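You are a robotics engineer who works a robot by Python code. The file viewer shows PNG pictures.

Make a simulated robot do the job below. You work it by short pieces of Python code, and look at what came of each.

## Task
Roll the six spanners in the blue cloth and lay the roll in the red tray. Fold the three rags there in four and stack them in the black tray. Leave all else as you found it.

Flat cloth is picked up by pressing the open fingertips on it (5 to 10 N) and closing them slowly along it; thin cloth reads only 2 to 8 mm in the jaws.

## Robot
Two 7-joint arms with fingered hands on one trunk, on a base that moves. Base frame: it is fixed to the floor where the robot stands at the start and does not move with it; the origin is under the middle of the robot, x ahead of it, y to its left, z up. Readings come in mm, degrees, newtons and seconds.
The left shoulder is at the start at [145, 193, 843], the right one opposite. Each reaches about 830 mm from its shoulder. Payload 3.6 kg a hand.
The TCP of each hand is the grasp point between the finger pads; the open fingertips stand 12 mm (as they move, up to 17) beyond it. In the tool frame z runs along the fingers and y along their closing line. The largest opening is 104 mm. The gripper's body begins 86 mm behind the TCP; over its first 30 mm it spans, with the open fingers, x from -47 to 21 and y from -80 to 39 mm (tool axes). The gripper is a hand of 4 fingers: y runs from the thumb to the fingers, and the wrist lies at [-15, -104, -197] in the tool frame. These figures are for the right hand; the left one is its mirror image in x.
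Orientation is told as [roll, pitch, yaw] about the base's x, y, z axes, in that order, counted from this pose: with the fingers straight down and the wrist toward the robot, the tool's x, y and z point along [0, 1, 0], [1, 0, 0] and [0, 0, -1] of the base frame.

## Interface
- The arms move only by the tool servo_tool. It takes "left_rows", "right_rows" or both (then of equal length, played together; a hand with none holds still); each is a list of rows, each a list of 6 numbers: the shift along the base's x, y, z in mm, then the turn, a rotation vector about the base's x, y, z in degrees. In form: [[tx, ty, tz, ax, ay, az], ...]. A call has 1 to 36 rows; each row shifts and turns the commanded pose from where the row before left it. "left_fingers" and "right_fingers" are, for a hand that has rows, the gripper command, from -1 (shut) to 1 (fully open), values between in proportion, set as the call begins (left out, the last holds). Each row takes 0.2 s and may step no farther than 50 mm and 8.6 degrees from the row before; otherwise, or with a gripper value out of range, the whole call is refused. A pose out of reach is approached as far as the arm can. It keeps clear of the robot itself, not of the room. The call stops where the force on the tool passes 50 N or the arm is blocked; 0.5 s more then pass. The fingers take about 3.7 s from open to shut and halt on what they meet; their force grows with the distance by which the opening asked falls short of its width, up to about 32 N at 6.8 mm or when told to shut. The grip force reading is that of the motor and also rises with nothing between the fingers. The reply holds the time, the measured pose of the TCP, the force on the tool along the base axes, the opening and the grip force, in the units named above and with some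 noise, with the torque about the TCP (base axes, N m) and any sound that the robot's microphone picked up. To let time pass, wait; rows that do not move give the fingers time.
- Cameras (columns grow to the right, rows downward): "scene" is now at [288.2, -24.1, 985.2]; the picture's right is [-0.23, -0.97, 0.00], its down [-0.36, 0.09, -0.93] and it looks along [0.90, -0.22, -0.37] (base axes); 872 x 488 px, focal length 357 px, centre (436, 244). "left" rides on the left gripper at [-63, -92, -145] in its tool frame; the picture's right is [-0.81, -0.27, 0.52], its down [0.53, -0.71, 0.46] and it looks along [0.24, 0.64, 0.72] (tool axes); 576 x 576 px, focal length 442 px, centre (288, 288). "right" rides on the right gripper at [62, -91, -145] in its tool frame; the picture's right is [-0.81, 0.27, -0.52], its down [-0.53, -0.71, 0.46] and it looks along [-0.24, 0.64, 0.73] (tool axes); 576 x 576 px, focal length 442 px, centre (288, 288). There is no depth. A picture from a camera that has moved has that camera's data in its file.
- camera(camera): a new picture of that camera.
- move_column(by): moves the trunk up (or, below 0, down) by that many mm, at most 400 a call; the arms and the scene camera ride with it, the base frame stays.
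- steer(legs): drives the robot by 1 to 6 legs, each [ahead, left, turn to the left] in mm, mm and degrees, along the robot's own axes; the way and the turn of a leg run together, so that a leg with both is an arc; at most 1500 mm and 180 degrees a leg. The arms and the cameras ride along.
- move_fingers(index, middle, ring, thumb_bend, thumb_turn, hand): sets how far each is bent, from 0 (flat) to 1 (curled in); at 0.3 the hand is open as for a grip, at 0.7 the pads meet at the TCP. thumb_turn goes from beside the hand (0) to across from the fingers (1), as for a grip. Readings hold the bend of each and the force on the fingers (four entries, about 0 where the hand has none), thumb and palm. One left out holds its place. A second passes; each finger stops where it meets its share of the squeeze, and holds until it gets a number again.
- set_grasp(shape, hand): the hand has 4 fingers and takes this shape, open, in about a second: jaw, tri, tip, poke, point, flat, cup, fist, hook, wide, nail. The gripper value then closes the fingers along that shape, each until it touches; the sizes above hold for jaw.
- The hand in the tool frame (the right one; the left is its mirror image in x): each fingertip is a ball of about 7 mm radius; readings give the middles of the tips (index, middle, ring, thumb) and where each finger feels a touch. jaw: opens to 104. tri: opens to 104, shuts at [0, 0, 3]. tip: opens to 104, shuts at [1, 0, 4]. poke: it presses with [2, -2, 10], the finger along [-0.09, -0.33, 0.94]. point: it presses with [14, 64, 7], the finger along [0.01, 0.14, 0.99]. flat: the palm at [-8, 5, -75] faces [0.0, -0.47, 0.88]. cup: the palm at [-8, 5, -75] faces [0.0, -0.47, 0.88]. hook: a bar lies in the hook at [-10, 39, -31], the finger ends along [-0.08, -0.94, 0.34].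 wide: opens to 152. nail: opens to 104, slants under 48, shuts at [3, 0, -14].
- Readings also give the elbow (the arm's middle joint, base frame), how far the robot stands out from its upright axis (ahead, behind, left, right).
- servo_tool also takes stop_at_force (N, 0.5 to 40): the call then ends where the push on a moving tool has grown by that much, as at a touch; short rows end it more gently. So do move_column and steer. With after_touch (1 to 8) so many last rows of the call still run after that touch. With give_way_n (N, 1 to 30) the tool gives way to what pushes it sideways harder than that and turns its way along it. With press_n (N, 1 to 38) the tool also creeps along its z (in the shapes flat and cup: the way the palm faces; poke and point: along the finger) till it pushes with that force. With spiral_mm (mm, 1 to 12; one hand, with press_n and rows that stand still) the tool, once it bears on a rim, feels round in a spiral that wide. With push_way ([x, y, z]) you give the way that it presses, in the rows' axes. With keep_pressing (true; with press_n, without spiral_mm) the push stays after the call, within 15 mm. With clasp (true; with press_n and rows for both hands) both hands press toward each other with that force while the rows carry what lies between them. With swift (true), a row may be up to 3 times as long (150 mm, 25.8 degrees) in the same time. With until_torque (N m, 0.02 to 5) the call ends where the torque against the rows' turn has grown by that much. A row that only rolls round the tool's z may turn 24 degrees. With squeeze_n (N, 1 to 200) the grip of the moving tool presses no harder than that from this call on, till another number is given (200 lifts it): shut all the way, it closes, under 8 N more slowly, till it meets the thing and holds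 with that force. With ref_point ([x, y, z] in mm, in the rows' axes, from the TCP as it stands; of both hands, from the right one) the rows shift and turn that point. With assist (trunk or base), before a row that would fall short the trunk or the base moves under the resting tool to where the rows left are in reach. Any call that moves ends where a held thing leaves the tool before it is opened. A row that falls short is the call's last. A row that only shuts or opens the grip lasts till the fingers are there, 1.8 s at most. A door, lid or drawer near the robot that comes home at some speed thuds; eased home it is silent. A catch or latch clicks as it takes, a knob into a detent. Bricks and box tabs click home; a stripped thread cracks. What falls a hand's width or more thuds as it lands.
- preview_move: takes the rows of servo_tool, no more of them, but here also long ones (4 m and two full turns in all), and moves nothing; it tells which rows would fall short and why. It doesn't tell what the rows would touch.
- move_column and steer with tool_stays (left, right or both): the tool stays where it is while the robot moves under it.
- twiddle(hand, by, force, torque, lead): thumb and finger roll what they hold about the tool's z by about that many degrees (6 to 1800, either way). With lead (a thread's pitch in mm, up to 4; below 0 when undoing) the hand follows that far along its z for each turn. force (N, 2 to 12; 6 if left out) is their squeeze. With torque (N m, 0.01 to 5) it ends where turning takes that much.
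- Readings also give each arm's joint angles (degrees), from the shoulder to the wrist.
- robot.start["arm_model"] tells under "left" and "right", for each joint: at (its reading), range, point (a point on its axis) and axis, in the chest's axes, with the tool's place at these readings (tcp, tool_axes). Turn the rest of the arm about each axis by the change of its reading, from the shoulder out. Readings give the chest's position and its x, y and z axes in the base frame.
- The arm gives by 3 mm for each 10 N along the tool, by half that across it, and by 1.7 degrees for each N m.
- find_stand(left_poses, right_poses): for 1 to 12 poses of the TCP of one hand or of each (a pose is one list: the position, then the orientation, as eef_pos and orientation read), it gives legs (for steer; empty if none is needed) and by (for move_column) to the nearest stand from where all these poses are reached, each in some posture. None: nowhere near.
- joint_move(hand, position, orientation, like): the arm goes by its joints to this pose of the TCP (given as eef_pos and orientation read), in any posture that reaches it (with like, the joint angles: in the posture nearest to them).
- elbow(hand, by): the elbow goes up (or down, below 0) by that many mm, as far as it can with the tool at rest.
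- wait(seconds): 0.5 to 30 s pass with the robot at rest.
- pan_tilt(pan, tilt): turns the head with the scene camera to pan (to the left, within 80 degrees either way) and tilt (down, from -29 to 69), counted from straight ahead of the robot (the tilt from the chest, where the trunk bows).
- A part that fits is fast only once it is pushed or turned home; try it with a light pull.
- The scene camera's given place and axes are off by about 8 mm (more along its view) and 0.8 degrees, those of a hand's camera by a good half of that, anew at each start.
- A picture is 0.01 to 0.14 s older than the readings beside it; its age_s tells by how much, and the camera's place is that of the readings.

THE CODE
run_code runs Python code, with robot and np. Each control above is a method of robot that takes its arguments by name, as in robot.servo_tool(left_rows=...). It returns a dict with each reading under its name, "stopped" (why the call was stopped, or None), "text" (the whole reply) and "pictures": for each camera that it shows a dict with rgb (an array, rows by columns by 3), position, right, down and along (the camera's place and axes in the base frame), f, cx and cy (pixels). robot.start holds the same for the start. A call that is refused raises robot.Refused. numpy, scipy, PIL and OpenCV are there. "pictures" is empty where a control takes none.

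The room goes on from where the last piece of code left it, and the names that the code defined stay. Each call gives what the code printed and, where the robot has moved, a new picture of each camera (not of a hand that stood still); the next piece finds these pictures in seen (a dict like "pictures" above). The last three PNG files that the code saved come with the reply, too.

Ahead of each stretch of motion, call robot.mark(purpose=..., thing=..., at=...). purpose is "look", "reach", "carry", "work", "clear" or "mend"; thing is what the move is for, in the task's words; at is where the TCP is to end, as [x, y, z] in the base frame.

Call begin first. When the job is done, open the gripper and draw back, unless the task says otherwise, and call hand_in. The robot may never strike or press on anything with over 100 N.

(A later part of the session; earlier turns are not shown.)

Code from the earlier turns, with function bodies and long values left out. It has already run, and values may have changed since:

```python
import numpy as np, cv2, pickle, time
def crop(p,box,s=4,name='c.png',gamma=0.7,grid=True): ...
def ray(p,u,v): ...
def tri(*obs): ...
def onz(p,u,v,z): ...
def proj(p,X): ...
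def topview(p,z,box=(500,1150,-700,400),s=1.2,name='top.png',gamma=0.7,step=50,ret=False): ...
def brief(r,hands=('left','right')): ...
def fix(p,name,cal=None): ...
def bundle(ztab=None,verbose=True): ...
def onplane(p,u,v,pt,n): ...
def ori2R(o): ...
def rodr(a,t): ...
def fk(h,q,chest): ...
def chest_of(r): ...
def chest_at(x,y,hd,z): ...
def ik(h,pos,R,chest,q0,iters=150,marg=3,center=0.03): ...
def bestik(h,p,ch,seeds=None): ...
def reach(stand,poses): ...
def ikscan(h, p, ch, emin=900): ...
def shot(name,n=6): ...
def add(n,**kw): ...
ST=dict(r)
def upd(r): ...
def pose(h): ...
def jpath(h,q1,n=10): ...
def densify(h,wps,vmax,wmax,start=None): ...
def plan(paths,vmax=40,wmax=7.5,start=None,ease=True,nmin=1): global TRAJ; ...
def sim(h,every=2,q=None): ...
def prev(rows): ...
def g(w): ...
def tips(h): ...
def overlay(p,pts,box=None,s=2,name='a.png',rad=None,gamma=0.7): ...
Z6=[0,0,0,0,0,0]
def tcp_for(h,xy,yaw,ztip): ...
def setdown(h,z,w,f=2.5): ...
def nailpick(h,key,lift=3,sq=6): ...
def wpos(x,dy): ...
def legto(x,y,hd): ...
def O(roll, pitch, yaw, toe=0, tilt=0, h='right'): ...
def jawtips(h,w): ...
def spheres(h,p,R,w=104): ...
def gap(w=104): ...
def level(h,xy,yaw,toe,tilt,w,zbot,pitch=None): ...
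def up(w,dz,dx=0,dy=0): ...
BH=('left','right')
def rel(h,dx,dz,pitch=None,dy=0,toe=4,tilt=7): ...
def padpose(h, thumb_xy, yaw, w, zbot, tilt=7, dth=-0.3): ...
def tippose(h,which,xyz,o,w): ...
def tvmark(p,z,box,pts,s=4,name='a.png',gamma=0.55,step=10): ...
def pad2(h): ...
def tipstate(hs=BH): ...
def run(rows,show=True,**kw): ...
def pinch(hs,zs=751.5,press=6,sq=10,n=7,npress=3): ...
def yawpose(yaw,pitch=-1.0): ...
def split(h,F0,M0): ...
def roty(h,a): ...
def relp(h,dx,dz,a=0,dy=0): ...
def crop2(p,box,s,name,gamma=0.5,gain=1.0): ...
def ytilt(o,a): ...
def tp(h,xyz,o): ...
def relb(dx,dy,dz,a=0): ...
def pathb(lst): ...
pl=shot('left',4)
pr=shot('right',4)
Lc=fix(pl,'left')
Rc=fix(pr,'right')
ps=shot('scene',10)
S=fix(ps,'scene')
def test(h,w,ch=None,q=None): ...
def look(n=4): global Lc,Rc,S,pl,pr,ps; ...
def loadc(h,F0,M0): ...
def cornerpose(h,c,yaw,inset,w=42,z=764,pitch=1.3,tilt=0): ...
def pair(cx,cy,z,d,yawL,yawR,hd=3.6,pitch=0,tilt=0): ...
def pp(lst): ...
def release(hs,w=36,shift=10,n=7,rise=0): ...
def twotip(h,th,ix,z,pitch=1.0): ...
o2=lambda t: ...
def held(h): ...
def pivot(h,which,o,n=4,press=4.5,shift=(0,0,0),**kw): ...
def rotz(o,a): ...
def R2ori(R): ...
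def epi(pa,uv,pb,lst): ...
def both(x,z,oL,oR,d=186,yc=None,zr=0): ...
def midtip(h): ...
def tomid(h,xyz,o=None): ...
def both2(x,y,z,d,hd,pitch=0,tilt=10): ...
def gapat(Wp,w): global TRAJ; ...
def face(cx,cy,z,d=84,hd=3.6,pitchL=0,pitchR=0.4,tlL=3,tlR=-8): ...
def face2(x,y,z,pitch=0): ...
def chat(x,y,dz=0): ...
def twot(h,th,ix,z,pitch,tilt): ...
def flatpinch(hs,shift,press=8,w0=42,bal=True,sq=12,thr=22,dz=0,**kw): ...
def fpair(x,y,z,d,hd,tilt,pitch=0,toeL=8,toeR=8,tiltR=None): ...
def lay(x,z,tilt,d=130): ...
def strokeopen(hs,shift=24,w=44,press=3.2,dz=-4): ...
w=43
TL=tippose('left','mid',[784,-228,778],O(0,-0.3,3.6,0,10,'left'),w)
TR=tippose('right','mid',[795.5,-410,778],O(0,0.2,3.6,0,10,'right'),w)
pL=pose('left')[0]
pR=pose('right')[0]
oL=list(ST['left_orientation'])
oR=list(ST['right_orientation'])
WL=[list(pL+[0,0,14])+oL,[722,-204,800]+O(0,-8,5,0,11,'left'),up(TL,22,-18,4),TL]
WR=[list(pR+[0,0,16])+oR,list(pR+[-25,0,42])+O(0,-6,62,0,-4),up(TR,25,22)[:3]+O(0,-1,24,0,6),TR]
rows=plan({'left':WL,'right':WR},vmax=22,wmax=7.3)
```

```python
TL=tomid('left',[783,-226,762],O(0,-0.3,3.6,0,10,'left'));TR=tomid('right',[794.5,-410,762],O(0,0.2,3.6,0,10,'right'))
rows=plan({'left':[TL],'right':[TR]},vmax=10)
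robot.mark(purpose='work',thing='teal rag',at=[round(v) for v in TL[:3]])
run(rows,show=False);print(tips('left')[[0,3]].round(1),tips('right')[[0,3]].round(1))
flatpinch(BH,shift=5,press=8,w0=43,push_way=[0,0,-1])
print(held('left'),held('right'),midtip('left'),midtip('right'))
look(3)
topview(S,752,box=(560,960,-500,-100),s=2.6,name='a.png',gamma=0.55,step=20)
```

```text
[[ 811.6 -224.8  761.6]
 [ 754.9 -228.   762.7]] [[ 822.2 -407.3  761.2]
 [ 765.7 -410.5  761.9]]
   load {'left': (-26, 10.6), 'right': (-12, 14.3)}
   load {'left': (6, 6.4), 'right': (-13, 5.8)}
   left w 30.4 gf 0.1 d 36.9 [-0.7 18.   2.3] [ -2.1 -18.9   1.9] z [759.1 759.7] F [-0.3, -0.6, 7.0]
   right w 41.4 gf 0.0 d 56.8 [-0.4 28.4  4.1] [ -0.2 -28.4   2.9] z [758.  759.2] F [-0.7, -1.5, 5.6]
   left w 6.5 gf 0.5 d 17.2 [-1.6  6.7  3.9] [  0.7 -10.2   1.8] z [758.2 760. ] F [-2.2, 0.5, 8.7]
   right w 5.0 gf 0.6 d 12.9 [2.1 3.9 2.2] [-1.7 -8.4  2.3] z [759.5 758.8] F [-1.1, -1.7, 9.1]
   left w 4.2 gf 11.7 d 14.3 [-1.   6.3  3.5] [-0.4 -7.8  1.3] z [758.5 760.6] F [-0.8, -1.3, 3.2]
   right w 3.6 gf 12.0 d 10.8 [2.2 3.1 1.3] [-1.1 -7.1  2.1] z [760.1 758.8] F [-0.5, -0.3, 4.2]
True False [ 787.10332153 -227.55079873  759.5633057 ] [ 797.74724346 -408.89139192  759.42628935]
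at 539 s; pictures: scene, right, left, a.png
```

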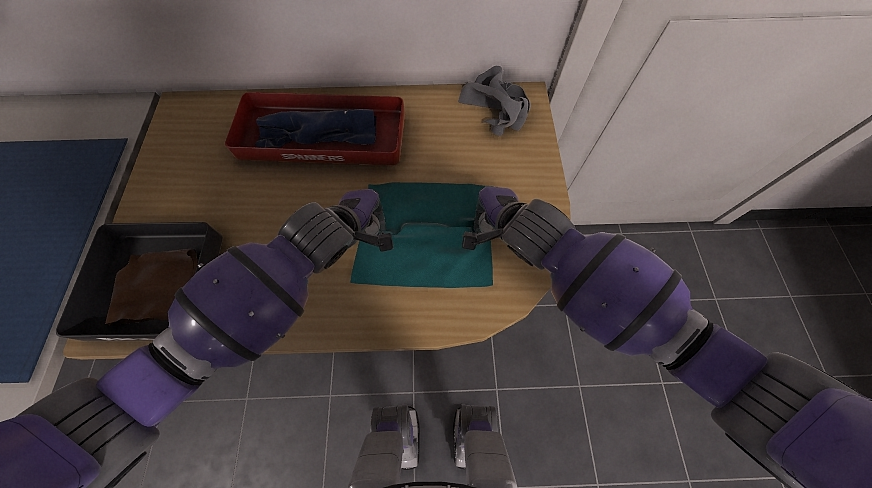

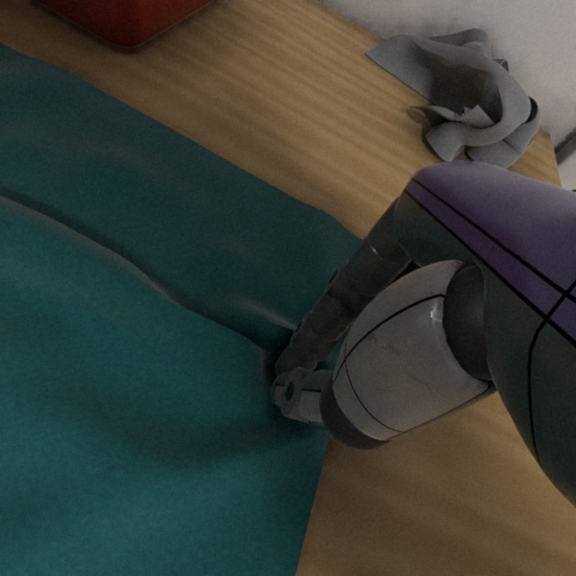

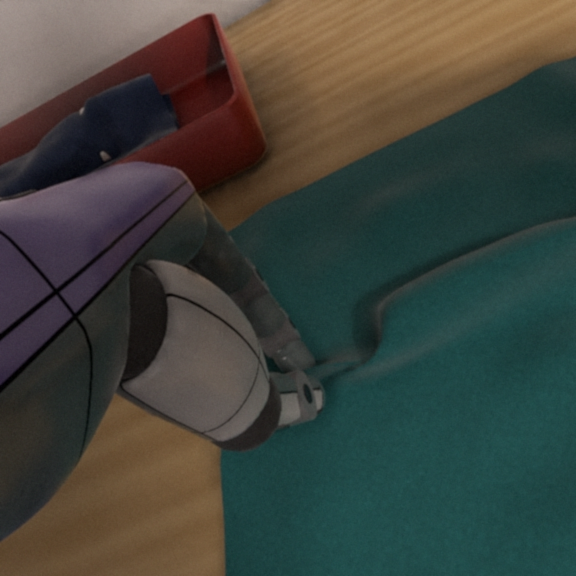

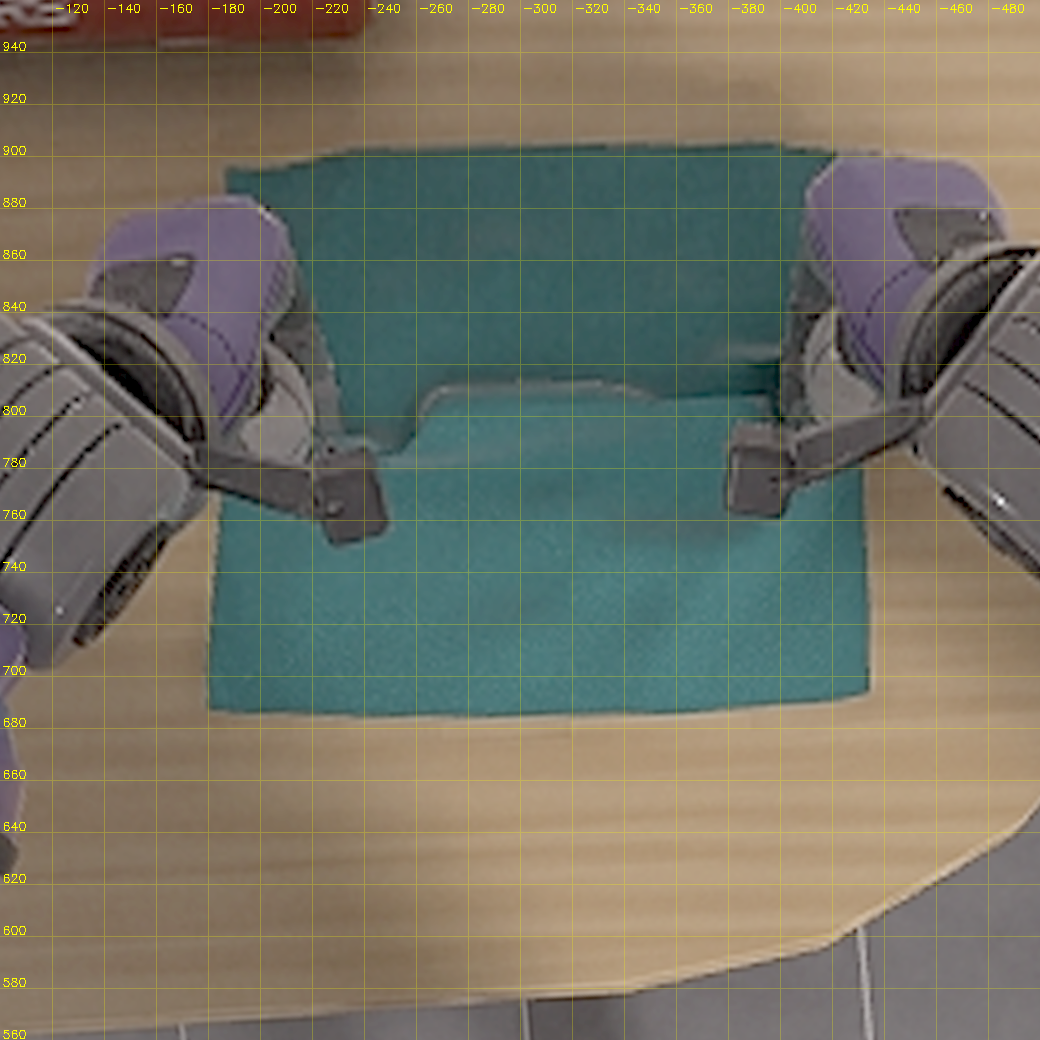

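```python
look(8)
crop2(pr,(200,280,360,460),6,'a.png',gamma=0.42,gain=1.6)
crop2(pl,(240,290,400,450),6,'b.png',gamma=0.42,gain=1.6)
print(ST['right_finger forces'],ST.get('right_touch'),ST['left_finger forces'],ST.get('left_touch'))
```

```text
[0.0, 0.1, 0.0, 0.1, 0.0, 0.0] [None, None, None, [-4.5, -31.3, 12.0]] [0.0, 0.1, 0.1, 0.0, 0.0, 0.0] [None, None, None, [6.0, -30.5, 11.0]]
at 539 s; pictures: a.png, b.png
```

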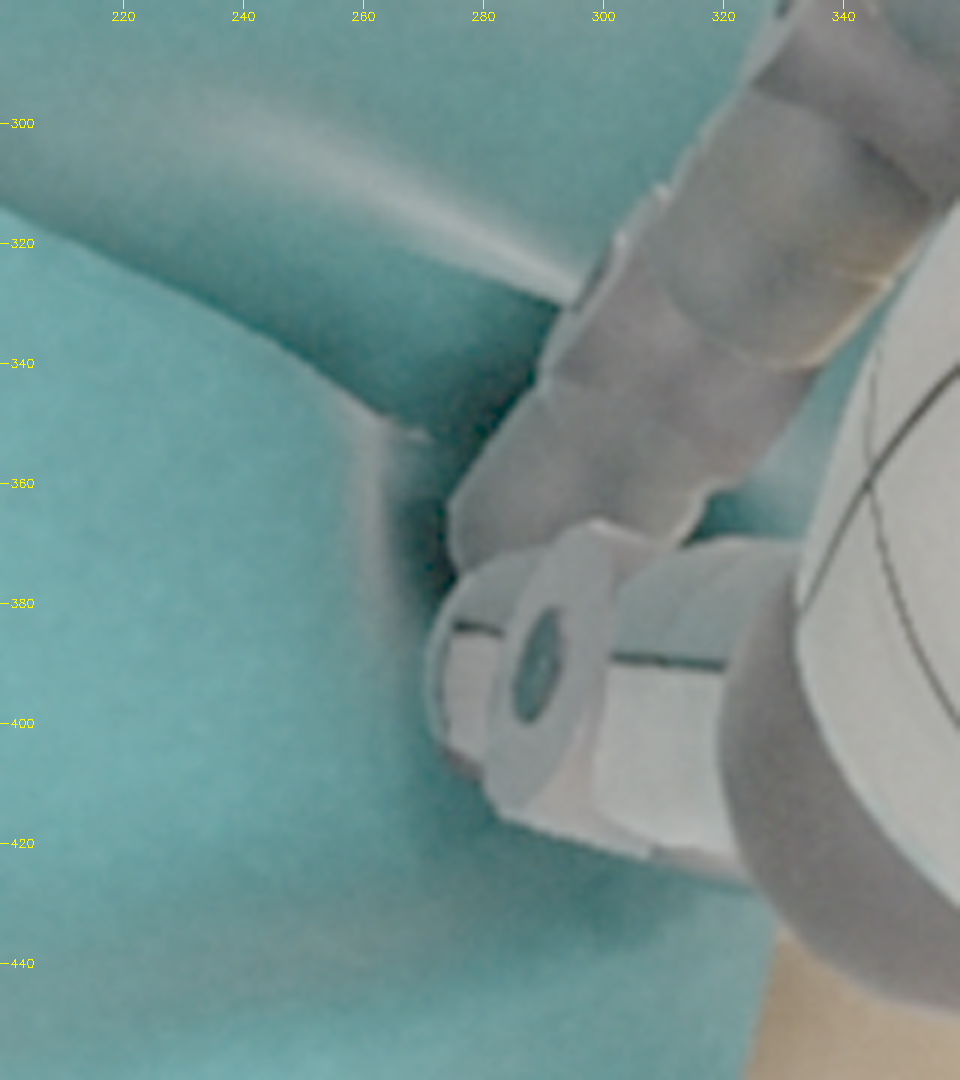

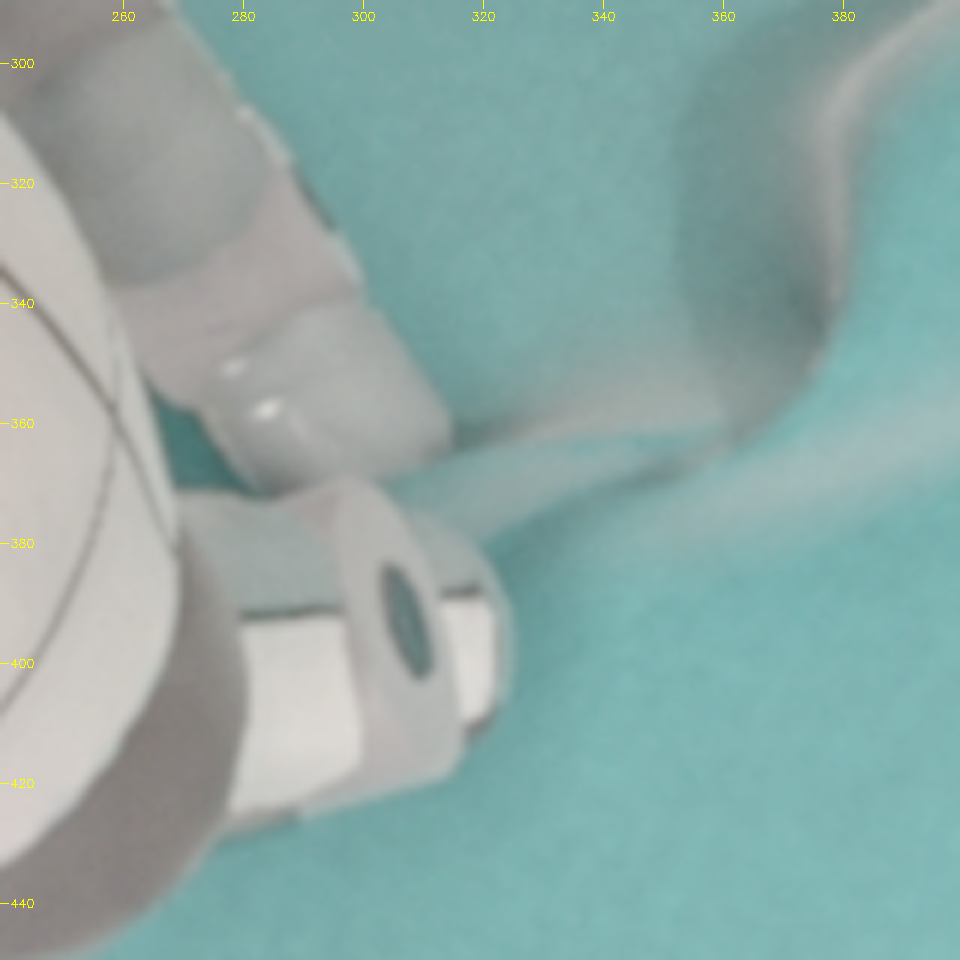

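```python
robot.mark(purpose='mend',thing='teal rag middle line',at=[796,-410,762])
run({'right_rows':[[0,0,8,0,0,0],[0,0,10,0,0,0],[0,0,4,0,0,0]]+[Z6]*4},right_fingers=g(44),show=False);tipstate(['right'])
look(4)
topview(S,752,box=(640,940,-470,-150),s=3.2,name='a.png',gamma=0.55,step=20)
tvmark(Rc,754,(700,940,-470,-290),tips('right')[[0,3]],s=4,name='b.png',step=20,gamma=0.45);
```

```text
right w 42.6 gf 0.1 d 58.9 [ 0.  28.9  3.4] [  0.4 -30.    3.1] z [777.6 778.1] F [0.0, -0.5, 0.0]
at 541 s; pictures: scene, right, a.png, b.png
```

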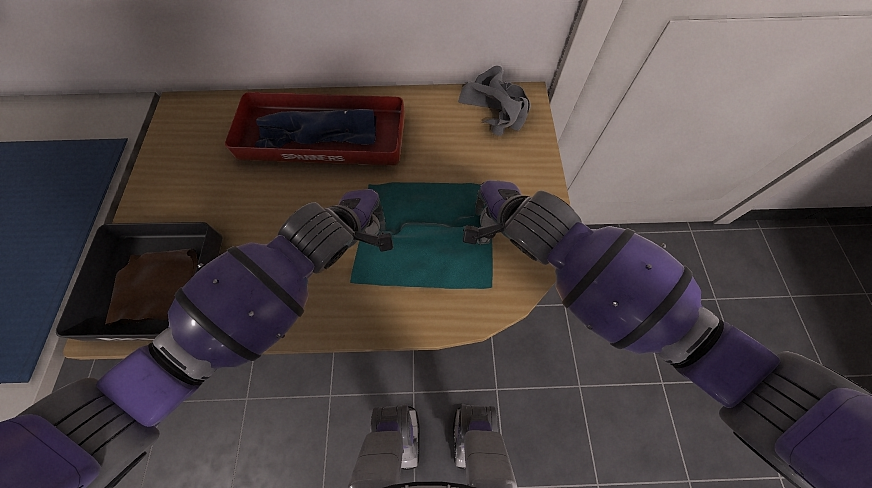

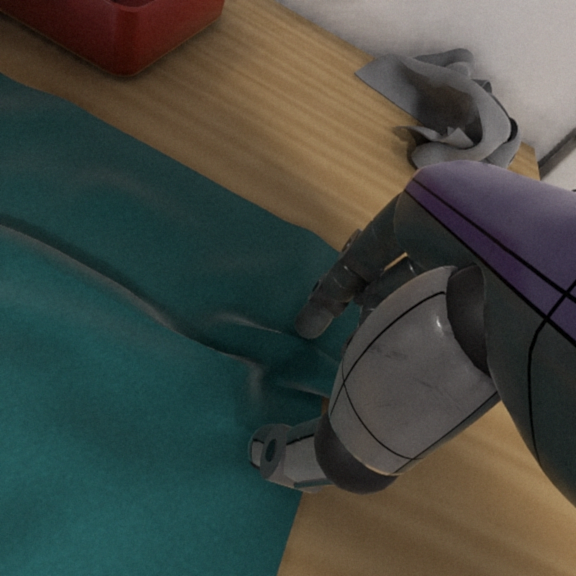

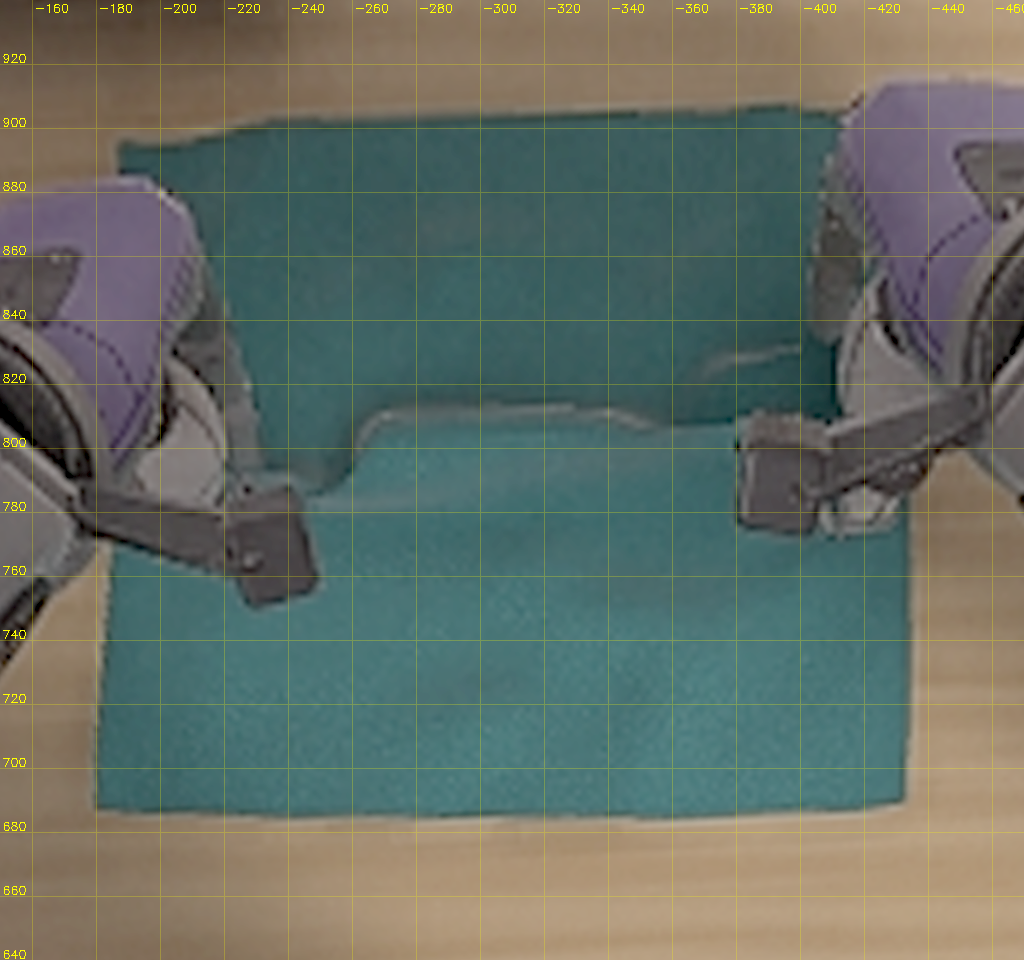

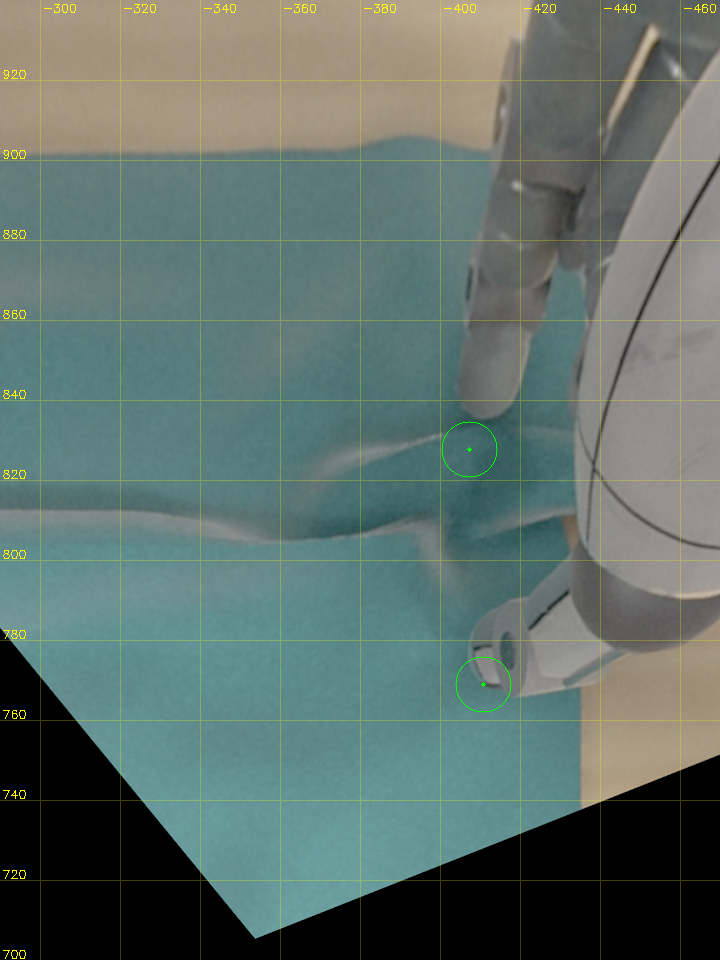

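```python
TR=tomid('right',[797.5,-411,761.5],O(0,0.2,3.6,0,10,'right'))
rows=plan({'right':[TR]},vmax=10)
run(rows,show=False)
flatpinch(['right'],shift=6,press=8,w0=43,push_way=[0,0,-1])
print(held('left'),held('right'),midtip('left'),midtip('right'))
look(3)
topview(S,752,box=(640,940,-470,-150),s=3.2,name='a.png',gamma=0.55,step=20)
```

```text
load {'right': (5, 10.9)}
   right w 43.3 gf 0.0 d 58.3 [ 0.1 28.3  4.3] [  0.4 -30.    3.1] z [757.8 758.8] F [-0.7, -1.6, 10.5]
   right w 5.0 gf 1.1 d 18.4 [0.7 6.5 4.9] [  1.3 -11.8   3.2] z [757.2 759. ] F [-2.9, -1.4, 9.5]
   right w 2.3 gf 12.3 d 15.5 [0.  5.6 3.4] [ 1.4 -9.8  2.3] z [758.4 759.8] F [-0.1, 0.3, 3.4]
True True [ 786.81505028 -226.67930072  759.15674732] [ 803.22268333 -409.14467914  759.12267111]
at 546 s; pictures: scene, right, a.png
```

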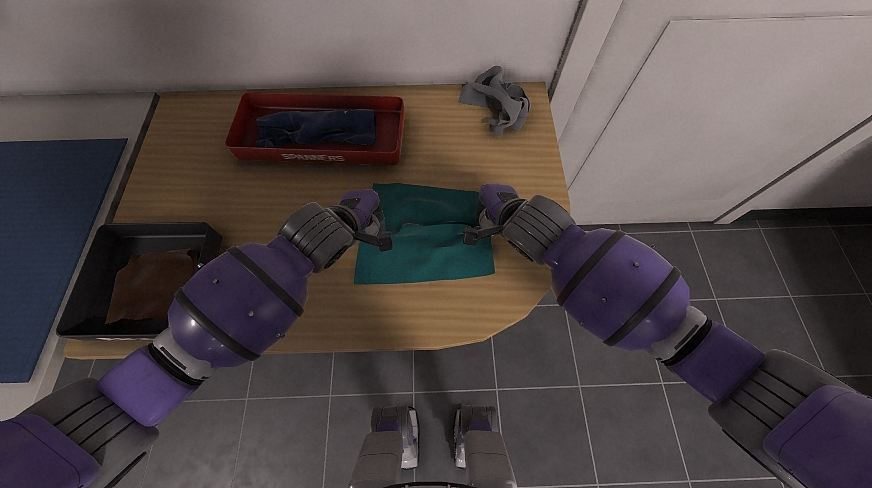

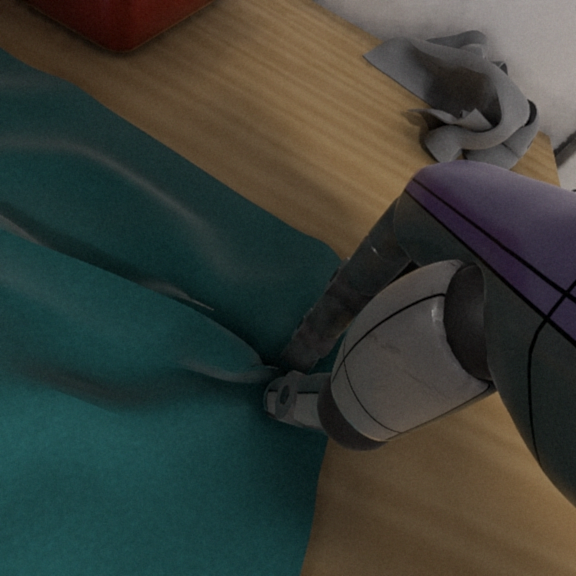

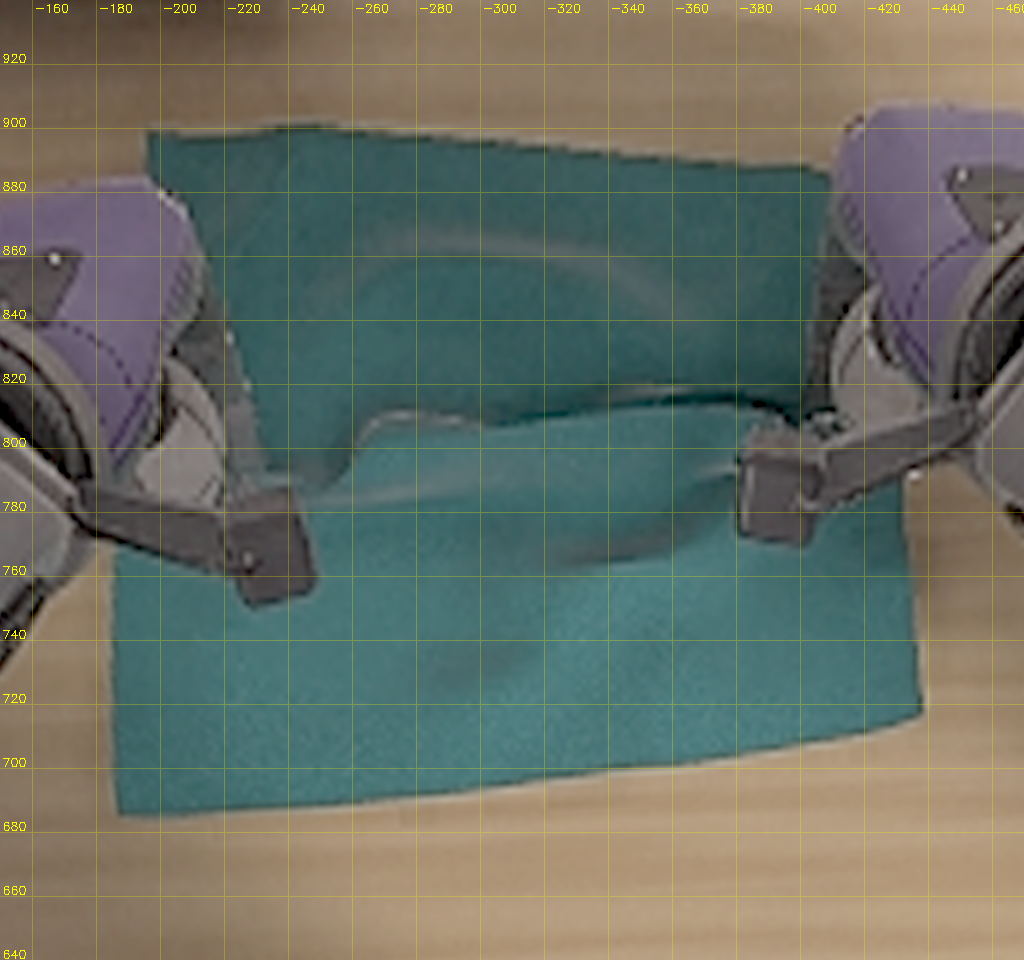

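```python
pL=pose('left')[0];pR=pose('right')[0];D=np.linalg.norm((pL-pR)[:2]);c=(pL+pR)/2
hd0=np.degrees(np.arctan2(pR[0]-pL[0],pL[1]-pR[1]));print(pL,pR,D,hd0)
def both3(x,y,z,d,hd,pitch=0,dzR=0,dxR=0,tilt=10):
    Wd=both2(x,y,z,d,hd,pitch,tilt)
    for h in BH: Wd[h][3:]=O(0,pitch,hd,0,tilt,h)
    Wd['right'][2]+=dzR;Wd['right'][0]+=dxR;return Wd
W=pp([both3(c[0],c[1],805,D,hd0,dzR=-8),both3(c[0]-12,c[1]+5,860,D,hd0-0.5,dzR=-17),both3(750,-295,893,D+1,3.6,dzR=-18),both3(712,-280,893,D+1,3.6,dzR=-18)])
rows=plan(W,vmax=18)
gap(10);prev(rows)
robot.mark(purpose='work',thing='teal rag',at=[706,-189,893])
run(rows);tipstate()
look(1)
crop2(ps,(290,170,500,320),5,'a.png',gamma=0.55,gain=1.2)
```

```text
[ 787.8 -226.1  761.8] [ 805.4 -410.2  761.8] 184.93936844274126 5.460892892224871
min gap between hands 71 mm at row 3, end 73
preview: 11 rows: every row is in reach
left fingertips at the last pose, as now bent (base frame): [[713.0, -188.0, 888.0], [703.0, -169.0, 947.0], [700.0, -151.0, 952.0], [698.0, -188.0, 889.0]]
right fingertips at the last pose, as now bent (base frame): [[723.0, -372.0, 870.0], [715.0, -392.0, 927.0], [715.0, -409.0, 931.0], [707.0, -372.0, 870.0]]
stopped: None clock 548.9
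  left pos [706.4, -186.3, 891.3] ori [-10.1, -0.1, 4.0] F [-0.3, -0.5, 0.2] w 4.2 gf 11.9 ff [0.1, 0.1, 0.1, 0.1, 0.0, 0.0] q [4.4, 42.1, -29.4, 135.2, 8.5, -70.8, 54.2]
  right pos [717.9, -373.1, 873.2] ori [9.7, 0.2, 3.3] F [0.1, -0.8, -0.5] w 2.3 gf 5.5 ff [0.0, 0.0, 0.0, 0.0, 0.1, 0.0] q [15.3, 30.0, -47.3, 128.7, -3.2, -78.4, 59.4]
   left w 4.2 gf 11.9 d 13.6 [-1.7  6.   3.4] [-0.1 -7.4  2. ] z [888.3 889.3] F [-0.3, -0.5, 0.2]
   right w 2.3 gf 5.5 d 17.0 [1.  7.2 3.4] [ 1.4 -9.8  2.3] z [870.  871.2] F [0.1, -0.8, -0.5]
at 549 s; pictures: scene, right, left, a.png
```

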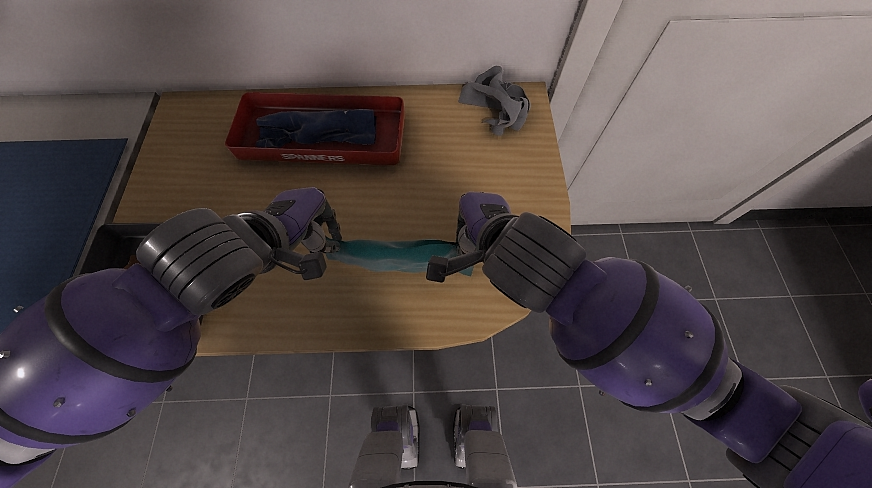

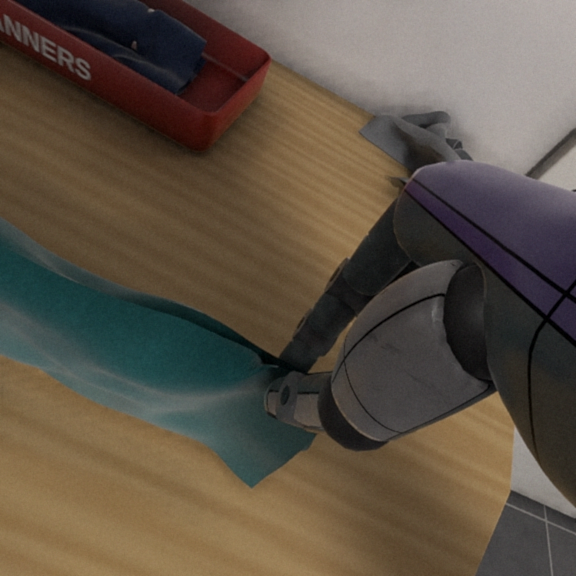

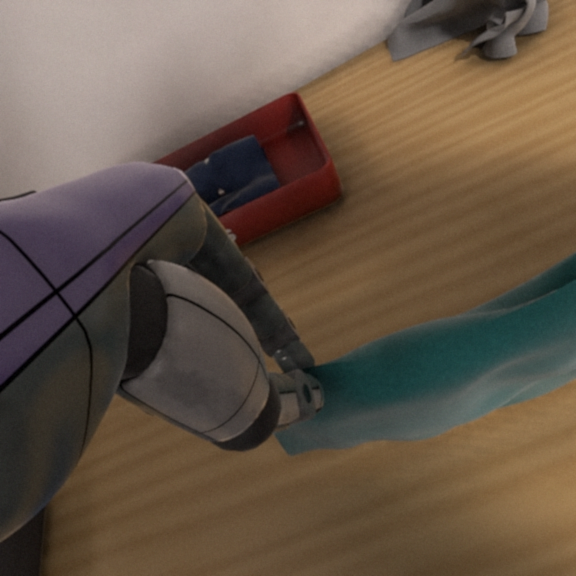

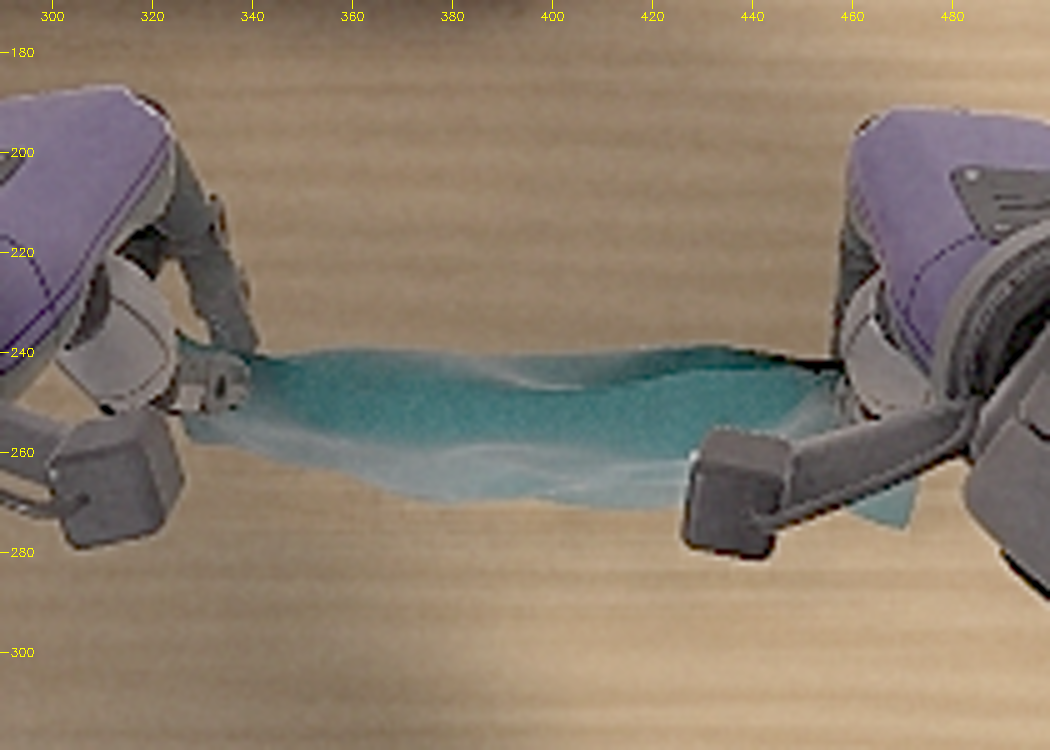

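```python
look(1)
crop2(ps,(310,225,490,290),7,'a.png',gamma=0.55,gain=1.2)
crop2(pl,(230,340,430,480),5,'b.png',gamma=0.55,gain=1.2)
crop2(pr,(180,360,360,510),5,'c.png',gamma=0.55,gain=1.2)
print(tri((S,326,257.5),(Lc,288,454)),tri((S,471,275),(Rc,252,487)))
```

```text
(array([ 704.2, -155.3,  825. ]), [0.2, 0.2]) (array([ 701.9, -394.4,  773.5]), [0.9, 0.9])
at 550 s; pictures: a.png, b.png, c.png
```

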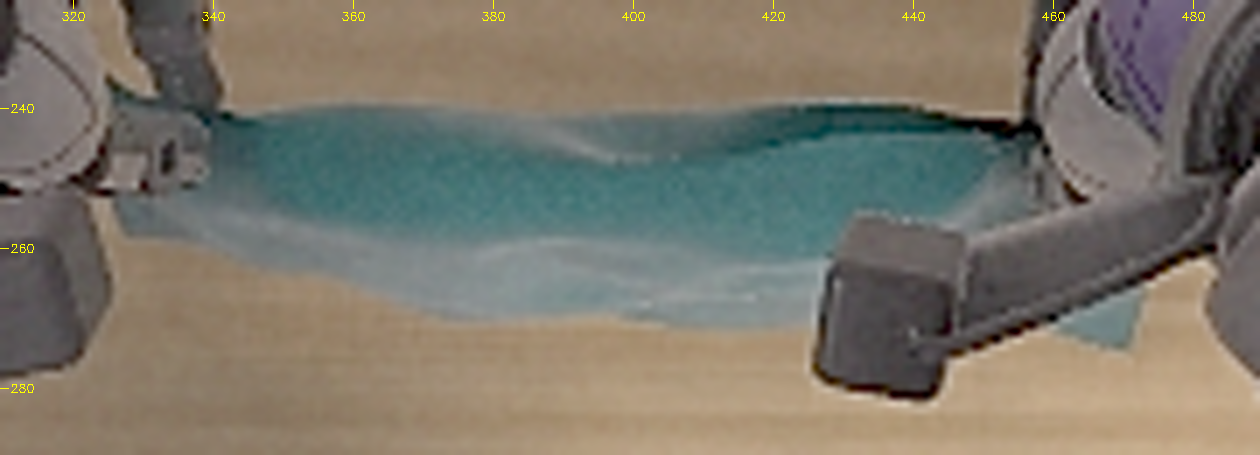

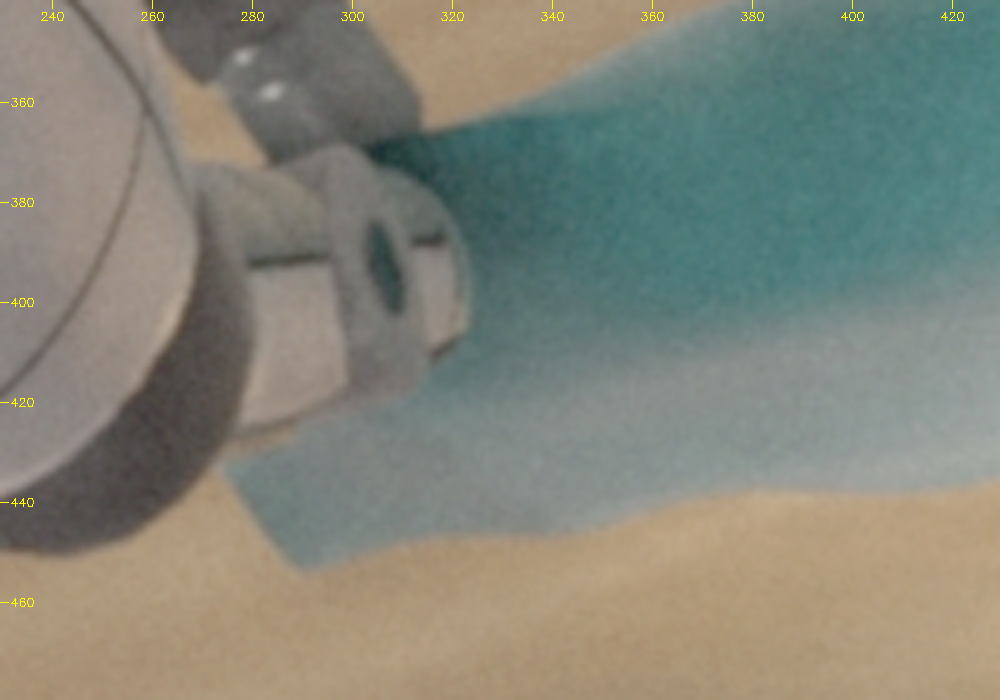

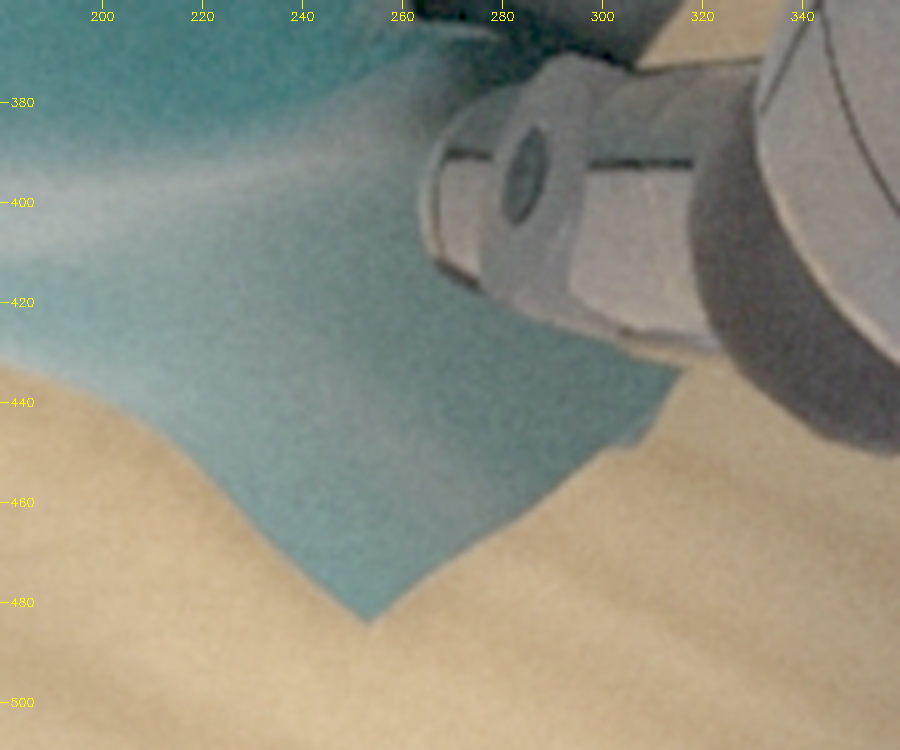

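```python
W=pp([both3(708,-280,868,D+1,3.6,dzR=-18),both3(750,-277,856,D+1,3.6,dzR=-18),both3(792,-275,820,D+1,3.6,3,dzR=-15,dxR=-4),both3(828,-272,786,D+1,3.6,6,dzR=-7,dxR=-12),both3(850,-271,768,D+1,3.6,8,dzR=0,dxR=-18)])
rows=plan(W,vmax=16)
gap(10);prev(rows)
robot.mark(purpose='work',thing='teal rag',at=[844,-178,768])
run(rows);tipstate()
look(3)
topview(S,753,box=(660,940,-440,-100),s=3.2,name='a.png',gamma=0.55,step=20)
topview(Lc,753,box=(700,900,-400,-120),s=3.5,name='b.png',gamma=0.55,step=20)
topview(Rc,753,box=(700,900,-420,-140),s=3.5,name='c.png',gamma=0.55,step=20)
```

```text
min gap between hands 72 mm at row 12, end 72
preview: 14 rows: every row is in reach
left fingertips at the last pose, as now bent (base frame): [[849.0, -180.0, 764.0], [848.0, -161.0, 823.0], [846.0, -143.0, 828.0], [836.0, -179.0, 767.0]]
right fingertips at the last pose, as now bent (base frame): [[844.0, -362.0, 762.0], [844.0, -383.0, 822.0], [844.0, -400.0, 827.0], [827.0, -363.0, 766.0]]
stopped: None clock 553.4
  left pos [844.2, -178.9, 767.6] ori [-10.1, 7.9, 3.1] F [-0.6, -0.5, 0.6] w 4.2 gf 12.0 ff [0.0, 0.0, 0.0, 0.0, 0.0, 0.0] q [29.4, 26.7, -36.5, 85.9, 22.6, -55.5, 37.0]
  right pos [837.3, -363.9, 767.6] ori [10.1, 7.5, 3.8] F [-0.2, -0.6, 0.0] w 2.5 gf 5.4 ff [0.0, 0.0, 0.1, 0.1, 0.1, 0.0] q [32.2, 19.5, -46.8, 86.7, 12.5, -59.4, 49.6]
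   left w 4.2 gf 12.0 d 14.5 [-0.9  7.1  2.4] [-0.1 -7.4  2. ] z [764.4 766.7] F [-0.6, -0.5, 0.6]
   right w 2.5 gf 5.4 d 17.5 [1.  7.2 3.4] [  0.1 -10.3   2.9] z [763.5 766.1] F [-0.2, -0.6, 0.0]
at 553 s; pictures: scene, right, left, a.png, b.png, c.png
```

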